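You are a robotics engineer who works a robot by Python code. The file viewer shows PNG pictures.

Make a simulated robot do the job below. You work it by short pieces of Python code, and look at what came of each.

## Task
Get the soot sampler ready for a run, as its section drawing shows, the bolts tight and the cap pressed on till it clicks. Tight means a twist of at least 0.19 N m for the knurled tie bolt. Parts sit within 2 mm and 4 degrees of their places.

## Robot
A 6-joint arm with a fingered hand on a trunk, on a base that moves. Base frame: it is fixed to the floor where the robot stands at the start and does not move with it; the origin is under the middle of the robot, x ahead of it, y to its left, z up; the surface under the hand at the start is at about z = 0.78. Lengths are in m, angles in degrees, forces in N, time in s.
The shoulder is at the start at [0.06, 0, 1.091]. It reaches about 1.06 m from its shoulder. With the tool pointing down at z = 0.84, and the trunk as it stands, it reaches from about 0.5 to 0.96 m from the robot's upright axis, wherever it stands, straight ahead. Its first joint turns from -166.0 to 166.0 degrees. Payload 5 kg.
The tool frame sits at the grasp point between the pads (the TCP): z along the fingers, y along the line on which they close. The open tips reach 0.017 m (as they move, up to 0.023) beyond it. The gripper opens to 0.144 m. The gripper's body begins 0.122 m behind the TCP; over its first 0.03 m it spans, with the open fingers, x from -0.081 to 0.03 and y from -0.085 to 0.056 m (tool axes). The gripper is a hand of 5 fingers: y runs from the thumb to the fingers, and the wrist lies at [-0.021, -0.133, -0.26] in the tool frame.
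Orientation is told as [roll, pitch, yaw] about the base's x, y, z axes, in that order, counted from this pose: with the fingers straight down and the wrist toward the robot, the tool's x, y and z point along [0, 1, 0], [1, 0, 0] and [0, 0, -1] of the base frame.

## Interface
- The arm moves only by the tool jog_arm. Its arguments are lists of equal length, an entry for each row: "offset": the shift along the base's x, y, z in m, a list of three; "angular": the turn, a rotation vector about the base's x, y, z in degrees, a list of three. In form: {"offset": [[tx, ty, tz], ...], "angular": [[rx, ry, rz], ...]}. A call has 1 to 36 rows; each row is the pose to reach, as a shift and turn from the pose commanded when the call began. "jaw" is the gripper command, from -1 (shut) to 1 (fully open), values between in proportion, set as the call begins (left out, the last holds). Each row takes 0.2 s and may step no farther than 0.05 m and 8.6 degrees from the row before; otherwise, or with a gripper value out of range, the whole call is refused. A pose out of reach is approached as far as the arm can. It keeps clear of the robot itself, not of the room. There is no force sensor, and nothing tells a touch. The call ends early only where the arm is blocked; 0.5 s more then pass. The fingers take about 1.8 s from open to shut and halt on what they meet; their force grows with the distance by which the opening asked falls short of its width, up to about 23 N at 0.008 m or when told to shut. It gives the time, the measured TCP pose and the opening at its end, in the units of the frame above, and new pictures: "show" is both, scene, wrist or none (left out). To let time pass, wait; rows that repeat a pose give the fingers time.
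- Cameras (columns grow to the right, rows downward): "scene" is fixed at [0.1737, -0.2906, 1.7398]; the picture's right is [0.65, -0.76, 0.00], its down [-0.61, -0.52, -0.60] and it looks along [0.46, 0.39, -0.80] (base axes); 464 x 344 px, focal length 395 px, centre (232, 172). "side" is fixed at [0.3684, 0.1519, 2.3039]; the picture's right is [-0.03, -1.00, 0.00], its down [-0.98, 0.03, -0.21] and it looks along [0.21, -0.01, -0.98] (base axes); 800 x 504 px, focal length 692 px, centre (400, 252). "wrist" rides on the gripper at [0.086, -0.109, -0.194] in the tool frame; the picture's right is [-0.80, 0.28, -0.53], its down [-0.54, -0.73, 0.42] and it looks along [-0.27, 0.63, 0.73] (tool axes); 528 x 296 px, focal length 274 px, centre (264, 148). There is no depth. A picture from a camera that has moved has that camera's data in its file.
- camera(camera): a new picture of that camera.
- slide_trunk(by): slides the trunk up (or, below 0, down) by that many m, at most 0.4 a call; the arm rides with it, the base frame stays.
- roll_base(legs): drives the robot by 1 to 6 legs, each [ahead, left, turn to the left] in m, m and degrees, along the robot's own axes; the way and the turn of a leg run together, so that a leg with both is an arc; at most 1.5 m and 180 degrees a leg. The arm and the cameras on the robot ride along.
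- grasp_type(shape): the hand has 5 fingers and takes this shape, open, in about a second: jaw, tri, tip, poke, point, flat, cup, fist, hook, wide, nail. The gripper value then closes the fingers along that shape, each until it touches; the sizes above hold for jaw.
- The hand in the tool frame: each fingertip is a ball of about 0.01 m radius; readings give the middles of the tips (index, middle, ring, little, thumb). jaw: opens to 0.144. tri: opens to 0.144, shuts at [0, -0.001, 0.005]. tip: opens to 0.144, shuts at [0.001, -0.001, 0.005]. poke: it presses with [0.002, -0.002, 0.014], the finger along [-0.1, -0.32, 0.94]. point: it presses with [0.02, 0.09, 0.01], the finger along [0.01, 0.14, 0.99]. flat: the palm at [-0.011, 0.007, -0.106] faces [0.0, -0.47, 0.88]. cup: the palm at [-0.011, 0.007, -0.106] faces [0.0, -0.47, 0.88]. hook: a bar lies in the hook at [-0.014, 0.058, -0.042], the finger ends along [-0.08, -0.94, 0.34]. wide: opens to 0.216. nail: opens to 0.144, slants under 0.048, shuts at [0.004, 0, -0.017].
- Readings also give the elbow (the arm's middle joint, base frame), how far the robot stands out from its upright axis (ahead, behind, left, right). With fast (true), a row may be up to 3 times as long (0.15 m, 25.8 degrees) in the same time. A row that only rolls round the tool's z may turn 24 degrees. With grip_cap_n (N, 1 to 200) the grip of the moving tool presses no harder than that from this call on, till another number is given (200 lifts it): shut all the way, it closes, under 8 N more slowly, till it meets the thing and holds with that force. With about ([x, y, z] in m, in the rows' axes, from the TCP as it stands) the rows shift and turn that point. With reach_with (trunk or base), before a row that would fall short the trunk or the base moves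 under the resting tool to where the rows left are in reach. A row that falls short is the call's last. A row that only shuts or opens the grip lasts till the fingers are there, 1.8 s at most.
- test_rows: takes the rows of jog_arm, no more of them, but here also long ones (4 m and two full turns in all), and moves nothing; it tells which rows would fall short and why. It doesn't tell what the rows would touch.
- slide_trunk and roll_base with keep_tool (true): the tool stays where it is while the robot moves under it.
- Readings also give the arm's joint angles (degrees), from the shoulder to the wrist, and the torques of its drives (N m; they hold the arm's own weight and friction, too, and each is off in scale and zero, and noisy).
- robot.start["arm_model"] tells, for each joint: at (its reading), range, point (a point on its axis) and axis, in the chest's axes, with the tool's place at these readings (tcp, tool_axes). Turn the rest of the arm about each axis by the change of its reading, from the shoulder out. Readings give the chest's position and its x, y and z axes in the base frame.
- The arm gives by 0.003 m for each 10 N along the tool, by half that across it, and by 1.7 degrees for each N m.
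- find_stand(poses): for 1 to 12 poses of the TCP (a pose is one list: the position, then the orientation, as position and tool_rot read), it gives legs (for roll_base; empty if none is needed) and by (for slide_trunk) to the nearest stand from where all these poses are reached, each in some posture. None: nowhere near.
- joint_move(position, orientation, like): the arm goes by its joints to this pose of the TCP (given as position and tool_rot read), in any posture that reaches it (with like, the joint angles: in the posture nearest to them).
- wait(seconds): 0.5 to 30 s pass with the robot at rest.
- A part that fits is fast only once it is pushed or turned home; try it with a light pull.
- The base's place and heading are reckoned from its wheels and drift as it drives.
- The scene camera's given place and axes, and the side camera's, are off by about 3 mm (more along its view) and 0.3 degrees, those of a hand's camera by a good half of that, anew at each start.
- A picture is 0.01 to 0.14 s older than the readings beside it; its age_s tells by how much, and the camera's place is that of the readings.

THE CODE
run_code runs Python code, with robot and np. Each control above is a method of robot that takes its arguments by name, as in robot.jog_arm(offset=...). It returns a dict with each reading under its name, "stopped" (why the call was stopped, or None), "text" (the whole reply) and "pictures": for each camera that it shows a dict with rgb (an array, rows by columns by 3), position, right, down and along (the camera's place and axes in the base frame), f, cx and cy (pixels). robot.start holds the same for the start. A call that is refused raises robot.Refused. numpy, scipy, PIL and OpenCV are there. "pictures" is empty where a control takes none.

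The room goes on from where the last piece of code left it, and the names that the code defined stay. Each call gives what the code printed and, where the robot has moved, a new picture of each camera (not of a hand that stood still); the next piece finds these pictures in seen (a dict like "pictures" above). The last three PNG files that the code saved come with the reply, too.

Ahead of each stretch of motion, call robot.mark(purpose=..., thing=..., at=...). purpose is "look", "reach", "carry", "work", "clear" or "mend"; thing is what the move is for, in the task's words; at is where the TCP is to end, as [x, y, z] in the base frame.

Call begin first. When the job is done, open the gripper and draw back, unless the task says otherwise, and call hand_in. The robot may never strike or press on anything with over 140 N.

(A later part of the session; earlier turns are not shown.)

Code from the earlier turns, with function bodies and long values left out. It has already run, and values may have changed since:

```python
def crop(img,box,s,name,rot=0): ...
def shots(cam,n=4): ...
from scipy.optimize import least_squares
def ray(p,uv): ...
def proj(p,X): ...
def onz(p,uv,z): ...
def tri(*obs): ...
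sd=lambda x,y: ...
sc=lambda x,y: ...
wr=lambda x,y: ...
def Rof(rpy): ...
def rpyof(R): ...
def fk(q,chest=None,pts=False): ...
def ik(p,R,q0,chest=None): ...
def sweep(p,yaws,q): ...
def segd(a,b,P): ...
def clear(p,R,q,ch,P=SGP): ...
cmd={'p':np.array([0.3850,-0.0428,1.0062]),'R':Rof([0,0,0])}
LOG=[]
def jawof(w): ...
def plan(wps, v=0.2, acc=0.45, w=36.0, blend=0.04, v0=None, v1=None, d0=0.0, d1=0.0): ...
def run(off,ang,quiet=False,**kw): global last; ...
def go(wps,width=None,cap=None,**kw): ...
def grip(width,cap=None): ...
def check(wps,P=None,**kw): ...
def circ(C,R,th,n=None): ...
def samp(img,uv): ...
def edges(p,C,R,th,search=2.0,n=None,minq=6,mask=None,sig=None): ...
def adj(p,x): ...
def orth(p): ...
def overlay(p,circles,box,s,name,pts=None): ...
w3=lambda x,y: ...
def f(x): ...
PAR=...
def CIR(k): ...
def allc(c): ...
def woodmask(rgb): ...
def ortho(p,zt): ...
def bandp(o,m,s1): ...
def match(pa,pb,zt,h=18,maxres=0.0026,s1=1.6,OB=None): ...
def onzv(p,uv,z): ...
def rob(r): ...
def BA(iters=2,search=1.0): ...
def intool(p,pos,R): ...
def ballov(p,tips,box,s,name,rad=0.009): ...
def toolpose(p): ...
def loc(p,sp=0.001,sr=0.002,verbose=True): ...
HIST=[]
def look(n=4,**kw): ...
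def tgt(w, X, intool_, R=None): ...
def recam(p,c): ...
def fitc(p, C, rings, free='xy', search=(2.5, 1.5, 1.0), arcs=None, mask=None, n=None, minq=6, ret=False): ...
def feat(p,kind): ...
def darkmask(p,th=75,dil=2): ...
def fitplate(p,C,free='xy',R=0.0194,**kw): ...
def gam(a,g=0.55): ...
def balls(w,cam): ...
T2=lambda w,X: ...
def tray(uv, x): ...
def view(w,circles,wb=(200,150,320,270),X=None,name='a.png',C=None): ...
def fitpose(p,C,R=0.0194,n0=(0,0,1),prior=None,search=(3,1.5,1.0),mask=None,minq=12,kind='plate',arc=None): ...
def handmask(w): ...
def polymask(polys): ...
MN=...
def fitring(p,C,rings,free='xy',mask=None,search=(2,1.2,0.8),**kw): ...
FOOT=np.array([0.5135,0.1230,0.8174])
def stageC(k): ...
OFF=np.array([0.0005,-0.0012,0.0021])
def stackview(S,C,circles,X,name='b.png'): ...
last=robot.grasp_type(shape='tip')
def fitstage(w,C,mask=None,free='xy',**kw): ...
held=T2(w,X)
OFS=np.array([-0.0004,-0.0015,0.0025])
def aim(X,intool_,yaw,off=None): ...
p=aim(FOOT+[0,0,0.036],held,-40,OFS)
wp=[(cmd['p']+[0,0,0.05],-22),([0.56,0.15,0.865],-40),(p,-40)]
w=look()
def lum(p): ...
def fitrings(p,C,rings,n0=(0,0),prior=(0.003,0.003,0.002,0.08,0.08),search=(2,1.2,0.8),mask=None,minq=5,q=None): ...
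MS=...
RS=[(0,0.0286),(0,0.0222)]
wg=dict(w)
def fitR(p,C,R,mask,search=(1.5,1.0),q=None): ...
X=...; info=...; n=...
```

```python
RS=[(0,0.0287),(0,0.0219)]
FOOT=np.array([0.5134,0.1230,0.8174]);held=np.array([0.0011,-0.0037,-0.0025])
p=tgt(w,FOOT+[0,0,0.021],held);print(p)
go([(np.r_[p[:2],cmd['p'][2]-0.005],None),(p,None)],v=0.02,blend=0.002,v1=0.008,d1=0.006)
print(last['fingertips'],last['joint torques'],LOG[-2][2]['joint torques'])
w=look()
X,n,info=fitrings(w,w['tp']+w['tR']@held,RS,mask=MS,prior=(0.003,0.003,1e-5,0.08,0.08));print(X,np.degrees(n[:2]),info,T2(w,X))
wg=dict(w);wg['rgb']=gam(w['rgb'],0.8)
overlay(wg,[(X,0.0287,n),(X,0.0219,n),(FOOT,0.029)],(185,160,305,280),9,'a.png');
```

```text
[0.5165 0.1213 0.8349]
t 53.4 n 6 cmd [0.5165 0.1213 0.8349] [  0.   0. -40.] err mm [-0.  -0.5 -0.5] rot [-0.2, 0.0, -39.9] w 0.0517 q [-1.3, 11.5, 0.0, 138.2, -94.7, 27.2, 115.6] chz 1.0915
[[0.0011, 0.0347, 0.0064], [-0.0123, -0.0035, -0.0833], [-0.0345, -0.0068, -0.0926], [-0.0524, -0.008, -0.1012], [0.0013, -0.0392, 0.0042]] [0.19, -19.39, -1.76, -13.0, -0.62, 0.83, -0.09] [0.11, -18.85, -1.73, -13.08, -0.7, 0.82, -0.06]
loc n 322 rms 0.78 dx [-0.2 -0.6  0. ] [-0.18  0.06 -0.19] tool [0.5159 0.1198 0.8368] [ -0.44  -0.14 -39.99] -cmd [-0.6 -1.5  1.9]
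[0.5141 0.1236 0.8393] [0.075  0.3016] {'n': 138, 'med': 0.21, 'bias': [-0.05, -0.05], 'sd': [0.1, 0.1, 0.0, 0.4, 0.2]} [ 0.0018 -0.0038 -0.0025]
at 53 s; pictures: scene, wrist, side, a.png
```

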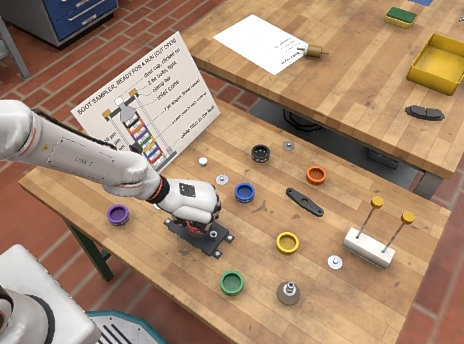

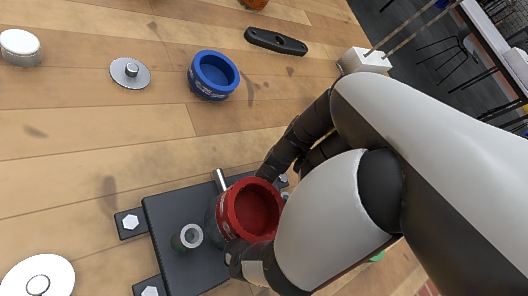

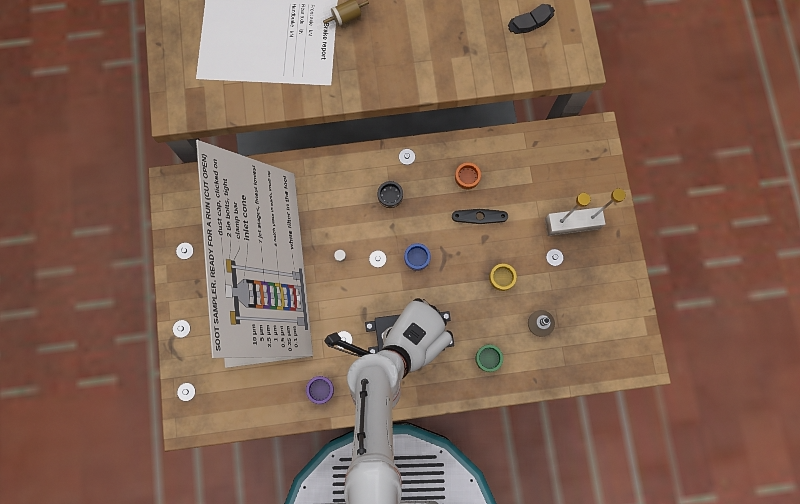

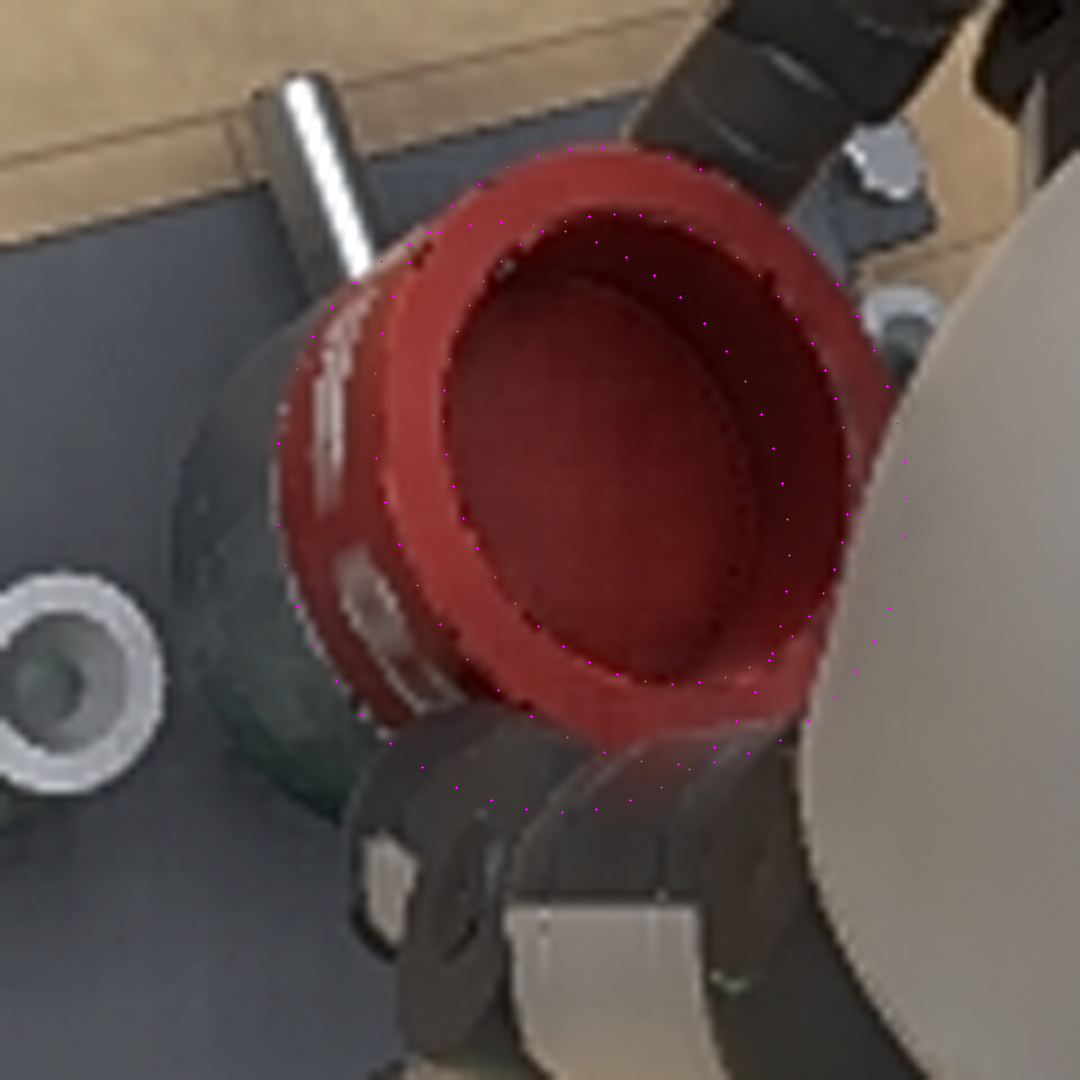

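```python
robot.mark(purpose='clear',thing='red jet stage',at=[0.516,0.121,0.872])
grip(0.068)
go([(cmd['p']+[0,0,0.037],None)],v=0.1)
w=look()
X,n,info=fitrings(w,FOOT+[0,0,0.021],RS,mask=darkmask(w,40),prior=(0.0004,0.0004,0.003,0.08,0.08));print(X,np.degrees(n[:2]),info,T2(w,X))
wg=dict(w);wg['rgb']=gam(w['rgb'],0.8)
overlay(wg,[(X,0.0287,n),(X,0.0219,n),(FOOT,0.029)],(175,160,295,280),9,'a.png');
```

```text
t 54.9 n 1 cmd [0.5165 0.1213 0.8349] [  0.   0. -40.] err mm [ 0.2 -0.8 -0.7] rot [-0.2, 0.0, -39.9] w 0.0673 q [-1.2, 11.5, 0.0, 138.2, -95.0, 27.2, 115.9] chz 1.0916
tips [-0.0002, 0.0443, 0.0064] [-0.0002, -0.0466, 0.0039]
t 55.9 n 3 cmd [0.5165 0.1213 0.8719] [  0.   0. -40.] err mm [-1.8  0.1 -1.6] rot [-0.2, -0.1, -39.9] w 0.0673 q [-1.4, 5.6, 0.0, 137.9, -81.7, 28.4, 100.8] chz 1.0915
loc n 360 rms 0.79 dx [-0.4 -1.5 -0.3] [-0.14  0.06 -0.12] tool [0.515  0.1205 0.8737] [ -0.4   -0.23 -39.99] -cmd [-1.5 -0.9  1.8]
[0.514  0.123  0.8382] [0.7043 0.6174] {'n': 151, 'med': 0.23, 'bias': [0.13, -0.06], 'sd': [0.1, 0.3, 0.5, 0.5, 0.4]} [ 0.0016 -0.0025  0.0355]
at 56 s; pictures: scene, wrist, side, a.png
```

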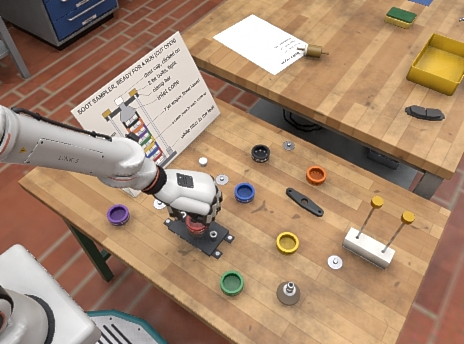

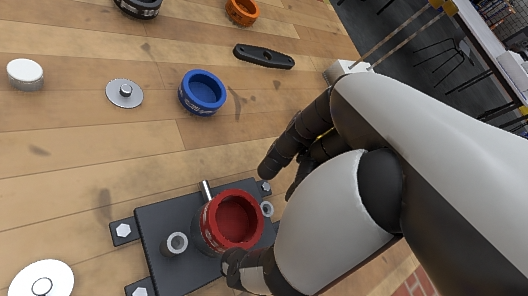

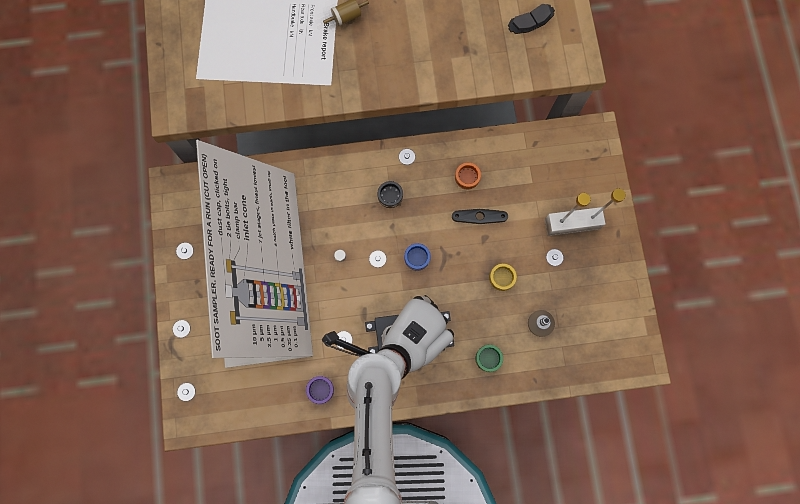

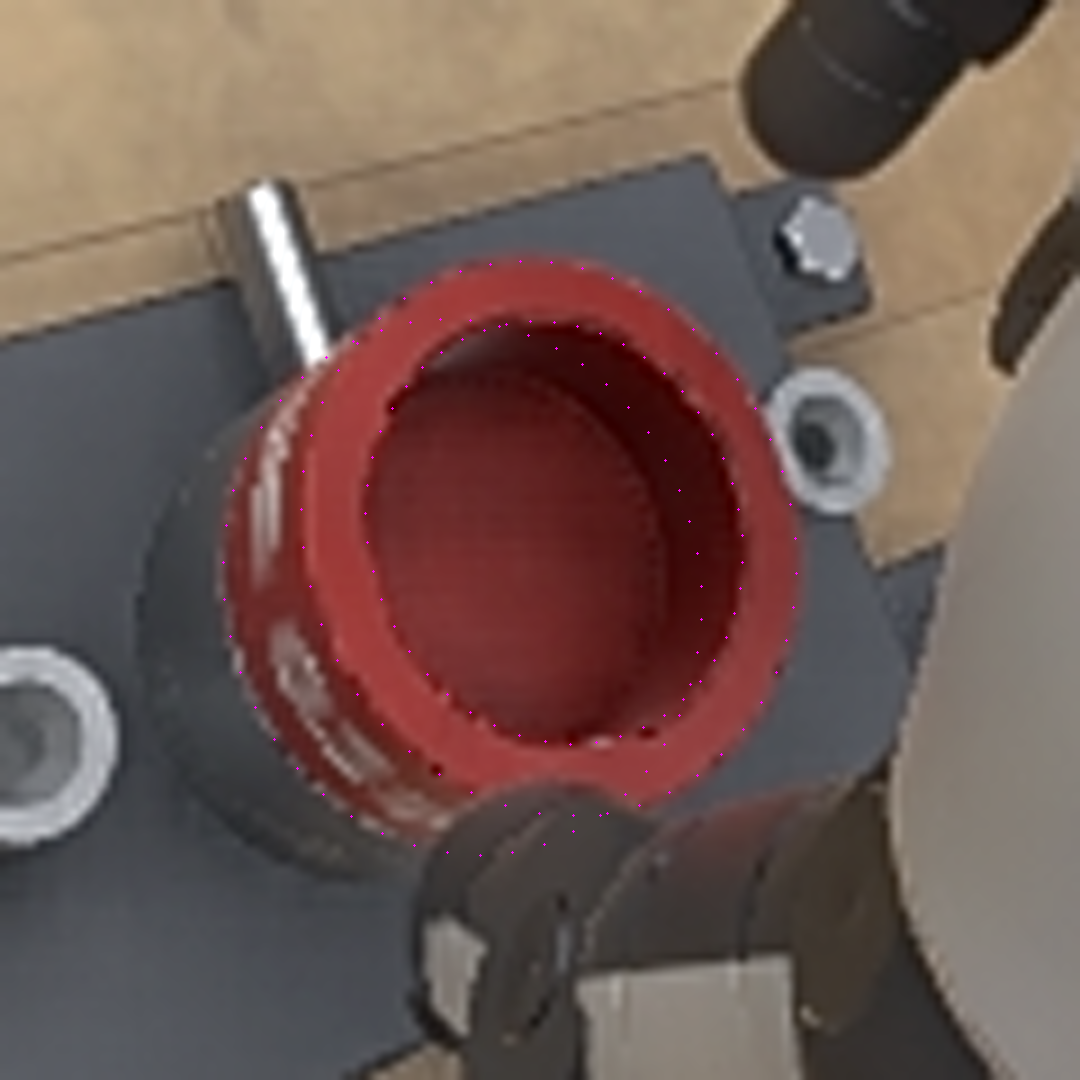

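```python
TOP=np.array([0.5139,0.1231,0.8383])
def plateC(k): return np.array([PAR[k+'x'],PAR[k+'y'],0.7846])
GP=np.array([0.0035,-0.0025,-0.0048])
def reach_plate(k,yaw,via,hover=0.018,**kw):
    global last,w,PX
    X=plateC(k);robot.mark(purpose='reach',thing='catch plate',at=[round(X[0],3),round(X[1],3),0.778])
    last=robot.grasp_type(shape='nail')
    p=aim(X,[GP[0],GP[1],hover],yaw)
    wp=via+[(p+[0,0,0.045],yaw),(p,yaw)]
    check(wp,**kw);go(wp,width=0.017,cap=12,**kw)
    w=look()
    PX,info=fitplate(w,X);print(PX,info,T2(w,PX),w['tips'])
    view(w,[(PX,0.0194),(PX+[0,0,0.0095],0.006)],wb=(200,160,300,260))
OFF=np.array([-0.0003,-0.0013,0.0018])
reach_plate('pl_near',-22,[([0.512,0.17,0.875],-33)],v=0.14,blend=0.035)
```

```text
rows 9 qmin [ -19.    5.    0.  138. -110.   27.  101.] qmax [ -2.  17.   0. 140. -82.  28. 132.] maxstep [3. 4. 0. 1. 8. 0. 9.] clear [0.1   0.041 0.025]
every row is in reach
fingertips at the last pose, as now bent (base frame): [[0.582, 0.234, 0.796], [0.496, 0.256, 0.867], [0.484, 0.236, 0.879], [0.475, 0.221, 0.889], [0.43, 0.295, 0.798]]
t 59.4 n 9 cmd [0.5059 0.2646 0.8008] [  0.   0. -22.] err mm [-0.5  0.5 -0.2] rot [-0.1, 0.0, -22.0] w 0.0231 q [-19.2, 16.5, 0.0, 139.3, -109.0, 27.7, 131.0] chz 1.0916
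loc n 197 rms 0.87 dx [ 0.5 -1.4 -0.6] [-0.29 -0.09 -0.04] tool [0.5061 0.2638 0.8021] [ -0.3   -0.12 -22.14] -cmd [ 0.2 -0.8  1.3]
[0.505  0.2671 0.7846] (59, 0.12) [ 0.0028 -0.0024  0.0175] [[ 0.0039  0.0196 -0.0161]
 [ 0.003  -0.0247 -0.0177]]
at 59 s; pictures: scene, wrist, side, a.png
```

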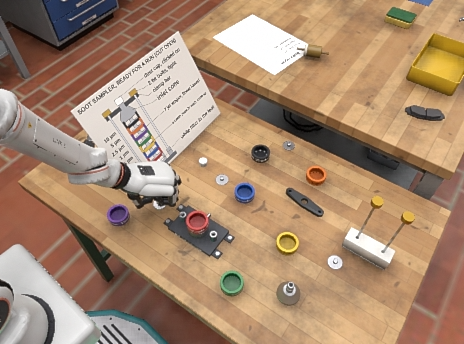

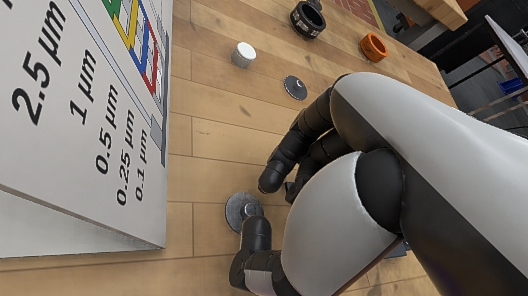

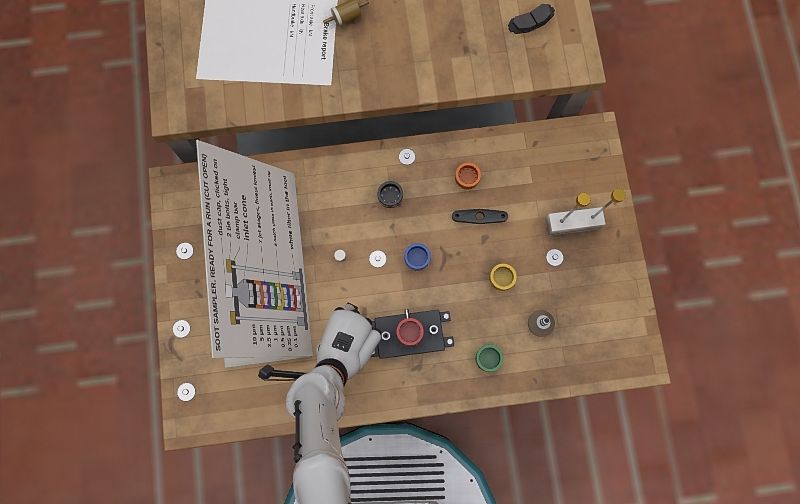

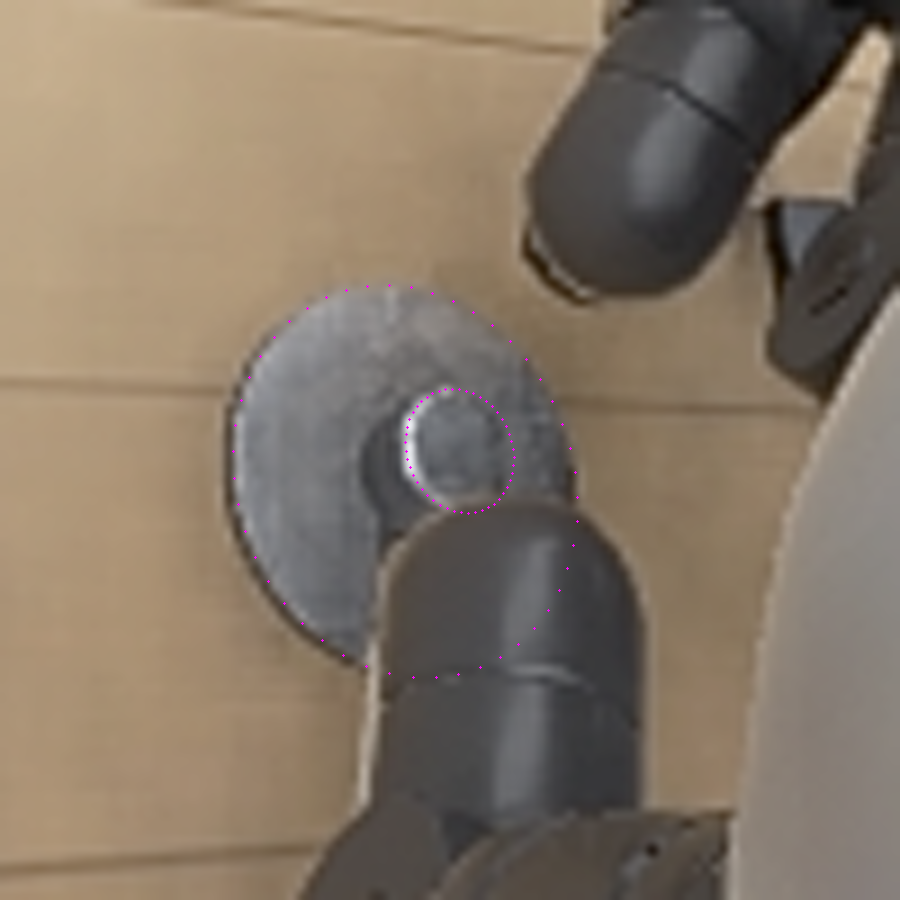

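```python
def down_plate():
    global w,PX
    p=tgt(w,PX,GP)
    go([(np.r_[p[:2],cmd['p'][2]-0.007],None),(p,None)],v=0.025,blend=0.003,v1=0.007,d1=0.004)
    print(last['fingertips'][0],last['fingertips'][4],last['joint torques'],LOG[-2][2]['joint torques'])
    w=look()
    X,info=fitplate(w,PX);print(X,info,T2(w,X));ok=np.linalg.norm(X-PX)<0.002 and info[0]>25;PX=X
    view(w,[(PX,0.0194)],wb=(210,155,310,255),name='b.png')
    return ok
def close_plate(cap=5):
    global w,PX,held
    grip(0,cap=cap)
    w=look()
    PX,info=fitplate(w,PX);held=T2(w,PX);print(PX,info,held,last['joint torques'])
    view(w,[(PX,0.0194)],wb=(210,155,310,255))
if down_plate(): close_plate()
```

```text
t 61.2 n 7 cmd [0.5057 0.2638 0.7785] [  0.   0. -22.] err mm [-0.5  0.   0. ] rot [-0.1, 0.0, -22.0] w 0.0181 q [-18.9, 20.5, 0.0, 138.8, -117.2, 28.8, 139.2] chz 1.0915
[0.0039, 0.0196, -0.0161] [0.0031, -0.0199, -0.0171] [0.9, -19.43, -1.8, -9.9, -0.39, 1.63, -0.13] [0.81, -19.27, -1.79, -10.19, -0.49, 1.37, -0.13]
loc n 141 rms 0.93 dx [ 1.7 -1.1  1. ] [-0.24 -0.12 -0.02] tool [0.5066 0.2625 0.7797] [ -0.27  -0.15 -22.14] -cmd [ 0.9 -1.3  1.2]
[0.5049 0.2672 0.7846] (38, 0.16) [ 0.0038 -0.0033 -0.0049]
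t 62.5 n 1 cmd [0.5057 0.2638 0.7785] [  0.   0. -22.] err mm [-0.1 -0.1  0.7] rot [-0.1, 0.0, -22.0] w 0.0074 q [-18.9, 20.4, 0.0, 138.9, -117.0, 28.8, 139.0] chz 1.0916
tips [0.0044, 0.0132, -0.0156] [0.0041, -0.0154, -0.0194]
loc n 216 rms 0.92 dx [-0.4 -1.2 -0.3] [-0.2   0.01 -0.07] tool [0.5067 0.2623 0.7803] [ -0.27  -0.16 -22.16] -cmd [ 1.  -1.5  1.8]
[0.5052 0.2672 0.7846] (35, 0.15) [ 0.004  -0.0032 -0.0044] [0.35, -19.55, -1.76, -9.14, -0.22, 1.37, -0.22]
at 63 s; pictures: scene, wrist, side, b.png, a.png
```

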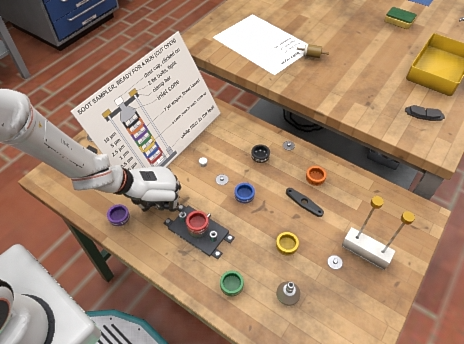

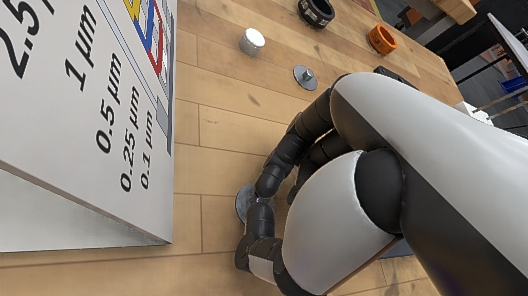

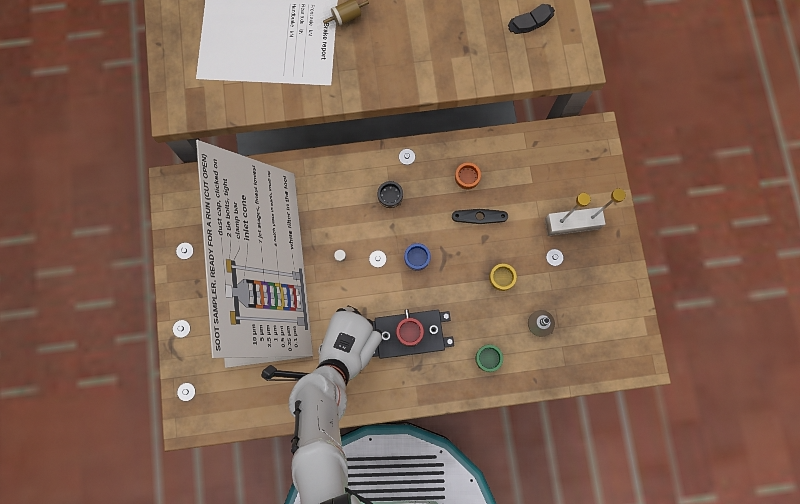

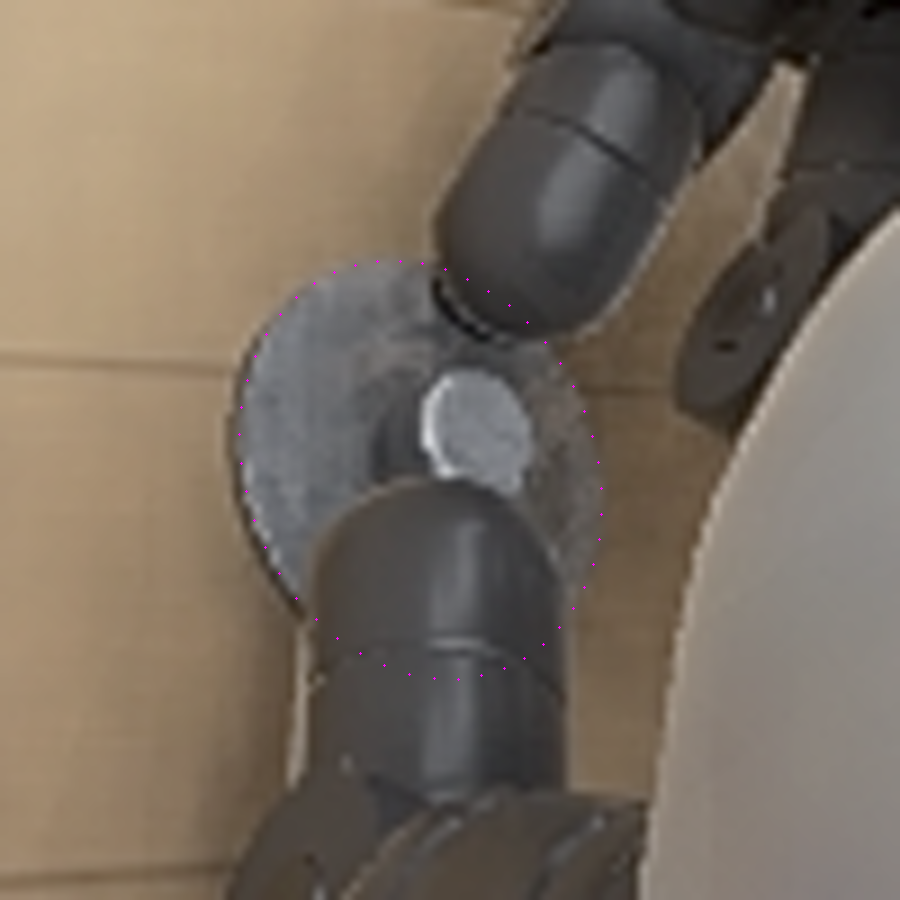

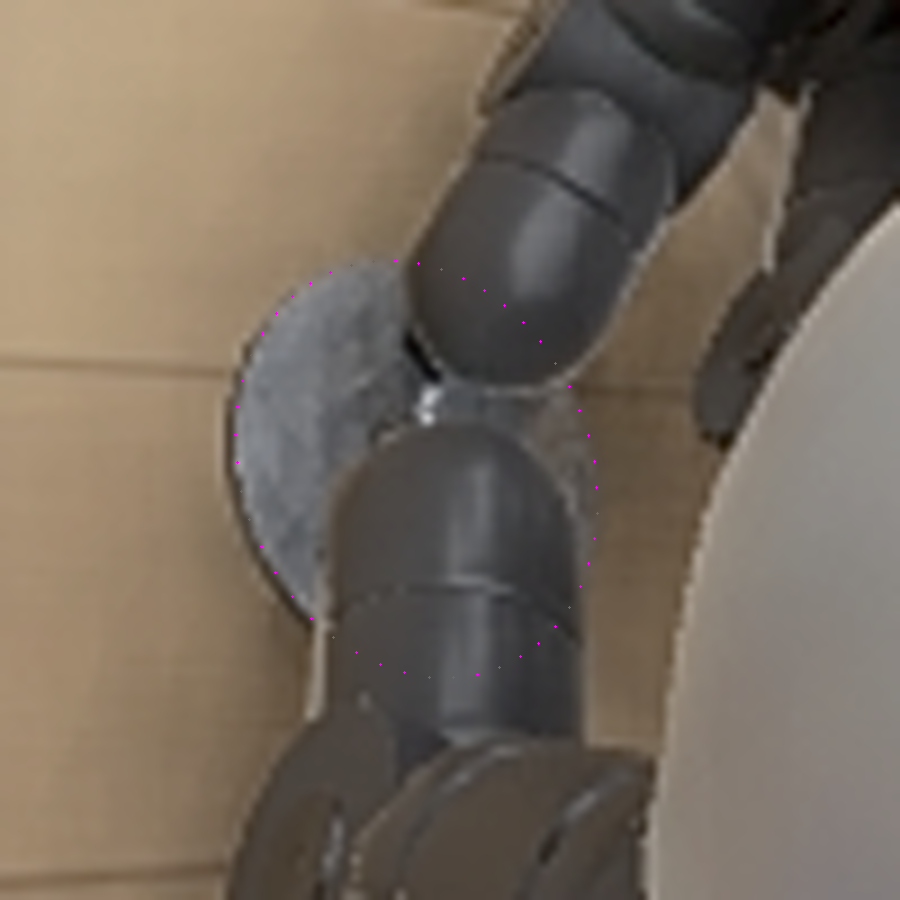

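```python
def lift_plate(dz=0.03):
    global w,held,hn
    robot.mark(purpose='carry',thing='catch plate',at=[0.514,0.121,round(TOP[2]-0.008,3)])
    go([(cmd['p']+[0,0,dz],None)],v=0.06,v0=0.02,d0=0.004)
    print(last['fingertips'][0],last['fingertips'][4])
    w=look(6)
    X0=w['tp']+w['tR']@(held+[0,0,0.002])
    x,sd_,n,m=fitpose(w,X0,mask=MN,prior=[0.0008,0.0008,0.003,0.06,0.06],search=(4,2,1.0));hn=np.array([x[3],x[4],1]);hn/=np.linalg.norm(hn)
    held=T2(w,x[:3]);print('held',held,np.degrees(w['tR'].T@hn)[:2],sd_,n,m)
    wg=dict(w);wg['rgb']=gam(w['rgb'],0.7)
    overlay(wg,[(x[:3],0.0194,hn),(x[:3]+hn*0.0095,0.006,hn)],(225,175,290,240),14,'a.png',w['_pts'])
lift_plate()
```

```text
t 63.8 n 4 cmd [0.5057 0.2638 0.8085] [  0.   0. -22.] err mm [-0.4 -0.2  0.5] rot [-0.1, 0.0, -22.0] w 0.0054 q [-19.0, 15.0, 0.0, 139.5, -106.5, 27.4, 128.3] chz 1.0915
[0.0043, 0.0117, -0.0159] [0.0027, -0.0153, -0.0178]
loc n 191 rms 0.87 dx [ 0.4 -1.   0.4] [-0.13 -0.09 -0.07] tool [0.5063 0.2627 0.8102] [ -0.26  -0.18 -22.15] -cmd [ 0.5 -1.1  1.7]
held [ 0.0036 -0.0035 -0.001 ] [-1.8205  2.5733] [0.0005 0.0006 0.0012 0.0129 0.0278] 44 0.4866256712945672
at 64 s; pictures: scene, wrist, side, a.png
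```

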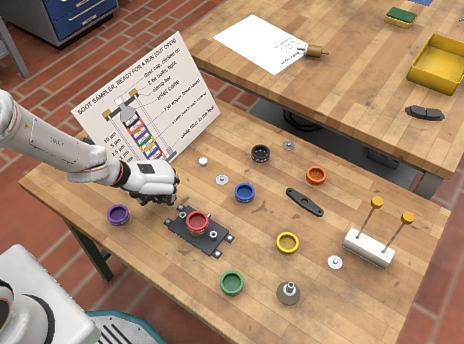

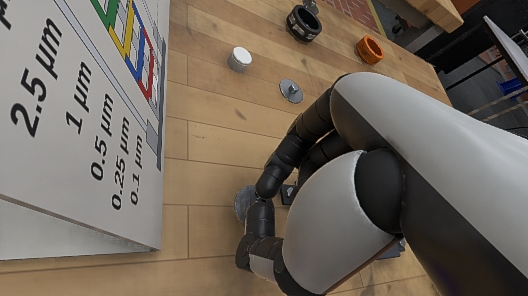

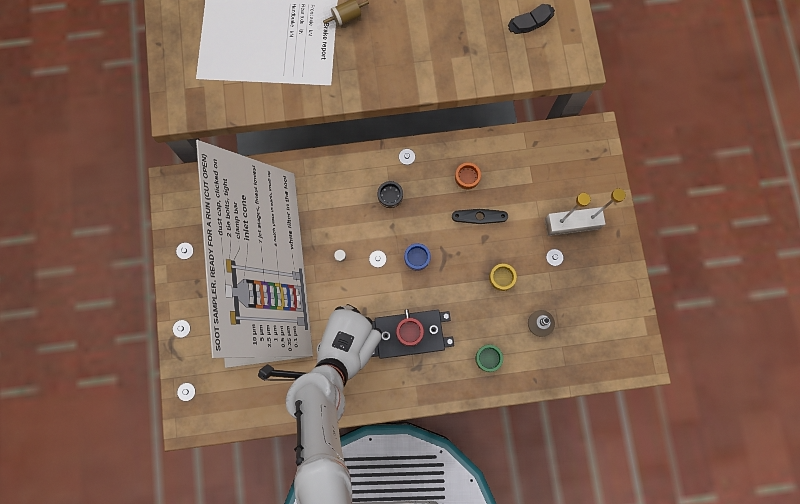

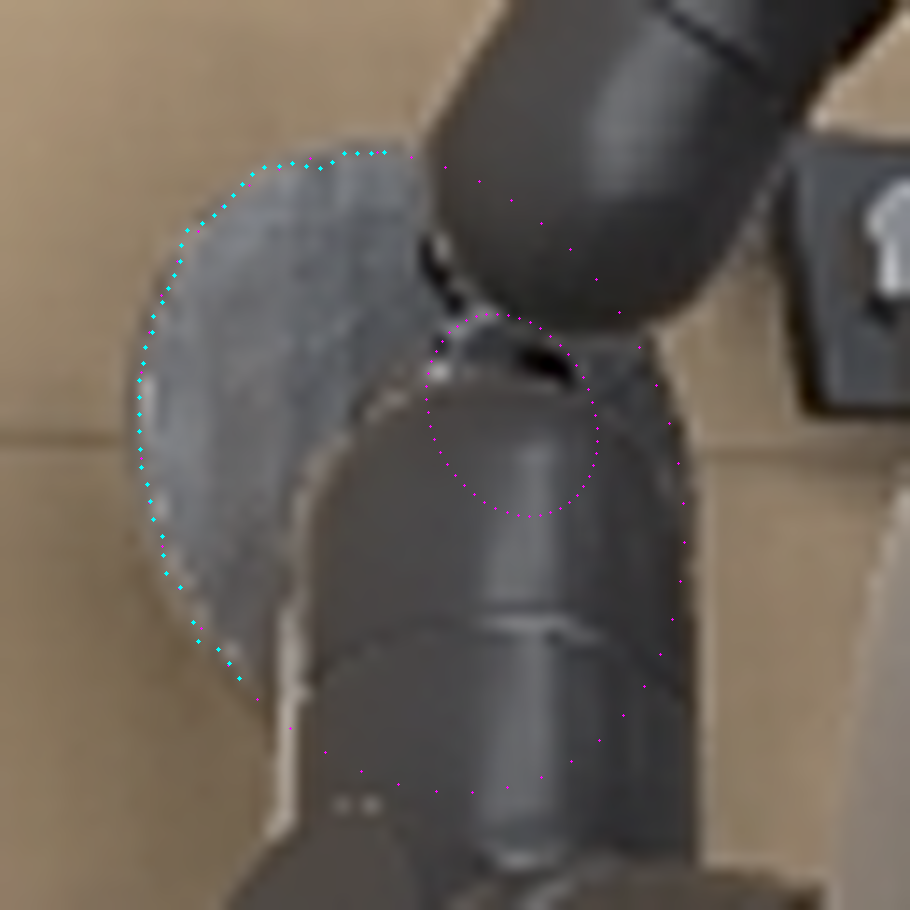

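```python
held=np.array([0.0035,-0.0038,-0.001])
OFS=np.array([-0.0008,-0.0014,0.0018])
def carry_plate(via,yaw=-40,**kw):
    global w,RIM
    p=aim(TOP+[0,0,0.012],held,yaw,OFS)
    wp=via+[(p,yaw)]
    check(wp,**kw);go(wp,**kw)
    print(last['fingertips'][0],last['fingertips'][4])
    w=look(6)
    RIM,n,info=fitrings(w,TOP,[(0,0.0287),(0,0.0219,80,55)],mask=MN,prior=(0.002,0.002,1e-5,1e-4,1e-4));print('rim',RIM,info)
    X=w['tp']+w['tR']@held;print('plate',X,'off',(X-RIM)*1e3)
    wg=dict(w);wg['rgb']=gam(w['rgb'],0.7)
    overlay(wg,[(X,0.0194),(RIM,0.0287),(RIM,0.0219)],(200,170,290,260),11,'a.png',w['_pts'])
carry_plate([([0.507,0.235,0.858],-27),([0.514,0.14,0.858],-40)],v=0.13,acc=0.3,blend=0.03)
```

```text
rows 9 qmin [ -18.    7.    0.  138. -105.   27.  108.] qmax [ -1.  14.   0. 140. -86.  29. 127.] maxstep [3. 3. 0. 1. 8. 1. 8.] clear [0.109 0.049 0.033]
every row is in reach
fingertips at the last pose, as now bent (base frame): [[0.528, 0.115, 0.863], [0.504, 0.113, 0.924], [0.487, 0.098, 0.934], [0.475, 0.087, 0.942], [0.506, 0.131, 0.865]]
t 66.1 n 9 cmd [0.5154 0.1194 0.8475] [  0.   0. -40.] err mm [-0.2 -1.6 -1.1] rot [0.1, 0.0, -39.8] w 0.0045 q [-0.8, 9.3, 0.0, 138.4, -91.1, 26.7, 111.4] chz 1.0916
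[0.0043, 0.0117, -0.0159] [0.0022, -0.0141, -0.0182]
loc n 344 rms 0.79 dx [ 0.8 -1.1  1.1] [-0.13  0.1  -0.07] tool [0.5153 0.1181 0.849 ] [ -0.13  -0.13 -39.88] -cmd [-0.1 -1.2  1.5]
rim [0.514  0.1231 0.8383] {'n': 68, 'med': 0.18, 'bias': [-0.08, -0.03], 'sd': [0.1, 0.1, 0.0, 0.0, 0.0]}
plate [0.5146 0.1233 0.85  ] off [ 0.6449  0.2105 11.6895]
at 66 s; pictures: scene, wrist, side, a.png
```

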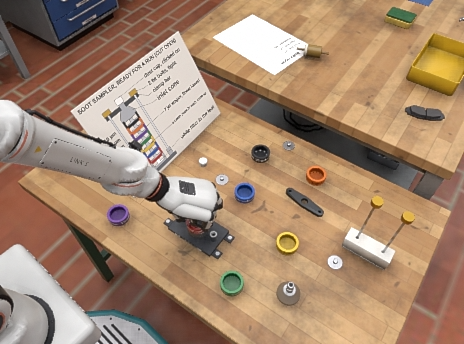

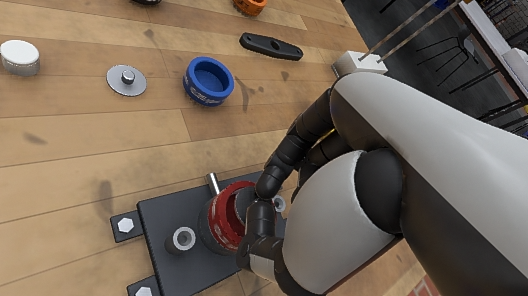

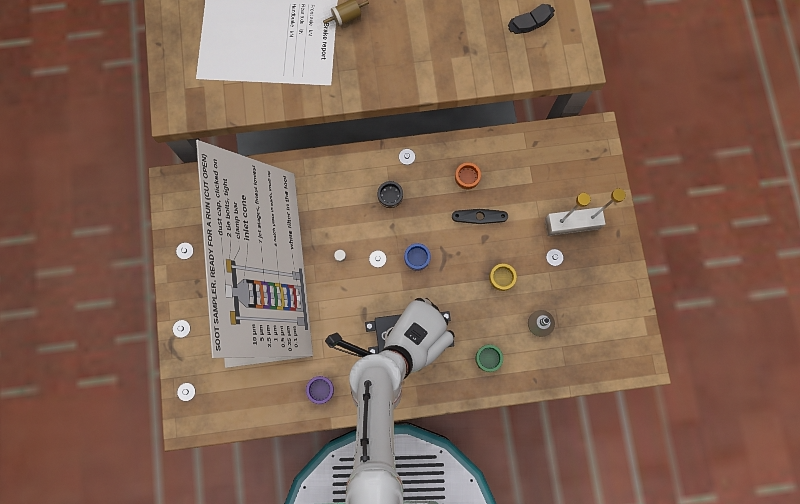

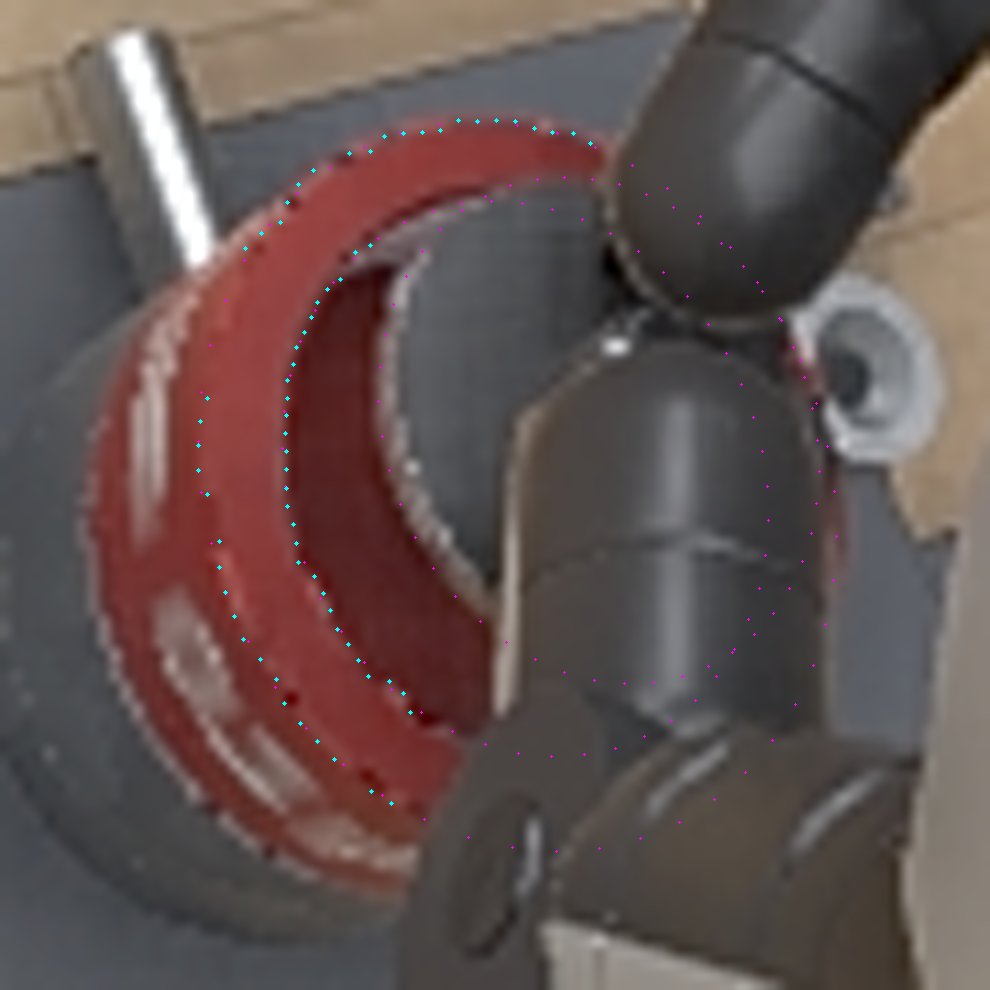

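```python
held=np.array([0.0031,-0.0036,-0.001])
def set_plate(depth=0.0062):
    global w
    p=tgt(w,RIM,[held[0],held[1],-depth])
    go([(np.r_[p[:2],cmd['p'][2]-0.006],None),(p,None)],v=0.025,blend=0.003,v1=0.01,d1=0.004)
    print(last['fingertips'][0],last['fingertips'][4],last['joint torques'],LOG[-2][2]['joint torques'])
    w=look()
    X=w['tp']+w['tR']@held;off=(X-RIM)*1e3;print('off',off)
    view(w,[(RIM,0.0287),(RIM,0.0219),(X,0.0194)],wb=(205,160,305,260),name='b.png')
    return np.linalg.norm(off[:2])<1.1
def release_plate():
    global w
    robot.mark(purpose='clear',thing='catch plate',at=[0.515,0.12,round(cmd['p'][2]+0.036,3)])
    grip(0.012)
    go([(cmd['p']+[0,0,0.036],None)],v=0.1)
    w=look(6)
    R2,n,info=fitrings(w,RIM,RS,mask=MN2,prior=(0.002,0.002,1e-5,0.05,0.05));print('rim',R2,np.degrees(n[:2]),info)
    K,n,info=fitrings(w,RIM-[0,0,0.005],[(0,0.0058)],mask=MN2,prior=(0.003,0.003,1e-5,1e-4,1e-4),search=(2.5,1.2,0.8));print('knob off',(K-R2)*1e3,info)
    wg=dict(w);wg['rgb']=gam(w['rgb'],0.7)
    overlay(wg,[(R2,0.0287),(R2,0.0219),(R2-[0,0,0.0145],0.0194),(R2-[0,0,0.005],0.006)],(190,170,280,260),11,'a.png',w['_pts'])
MN2=polymask([[(255,186),(260,165),(275,140),(330,70),(528,70),(528,296),(230,296),(231,250),(242,236),(243,214),(251,204),(262,202),(262,196)]])
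if set_plate(): release_plate()
```

```text
t 67.6 n 5 cmd [0.5148 0.1196 0.8306] [  0.   0. -40.] err mm [ 0.4 -1.1 -0.1] rot [0.0, 0.0, -39.9] w 0.0046 q [-0.8, 12.1, 0.0, 138.5, -97.8, 26.7, 118.8] chz 1.0916
[0.0043, 0.0117, -0.0159] [0.0022, -0.0141, -0.0182] [0.91, -18.03, -1.83, -11.34, -0.56, 0.88, -0.18] [0.3, -17.0, -1.86, -12.4, -0.56, 0.81, -0.13]
loc n 310 rms 0.77 dx [-0.5 -1.1  1.6] [-0.28  0.04 -0.11] tool [0.5151 0.1178 0.8323] [ -0.19  -0.23 -39.9 ] -cmd [ 0.3 -1.8  1.7]
off [ 0.3816 -0.5982 -4.9799]
t 68.7 n 1 cmd [0.5148 0.1196 0.8306] [  0.   0. -40.] err mm [-0.6  0.4 -0.6] rot [0.0, -0.1, -39.7] w 0.0109 q [-0.8, 12.1, 0.0, 138.6, -98.0, 26.7, 118.9] chz 1.0915
tips [0.0039, 0.0148, -0.0171] [0.0032, -0.0165, -0.0176]
t 69.8 n 3 cmd [0.5148 0.1196 0.8666] [  0.   0. -40.] err mm [ 0.6  0.4 -0.7] rot [0.0, -0.1, -39.7] w 0.0129 q [-1.0, 6.3, 0.0, 138.2, -84.2, 27.6, 103.6] chz 1.0915
loc n 356 rms 0.82 dx [ 0.  -0.7  1.1] [-0.3   0.02 -0.1 ] tool [0.5148 0.1185 0.8683] [ -0.2  -0.3 -39.9] -cmd [-0.  -1.1  1.7]
rim [0.5143 0.1229 0.8383] [-0.5321 -0.2664] {'n': 96, 'med': 0.28, 'bias': [-0.12, 0.14], 'sd': [0.1, 0.1, 0.0, 0.8, 0.6]}
knob off [-0.0321 -0.6593 -5.    ] {'n': 100, 'med': 0.2, 'bias': [-0.07], 'sd': [0.1, 0.1, 0.0, 0.0, 0.0]}
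at 70 s; pictures: scene, wrist, side, b.png, a.png
```

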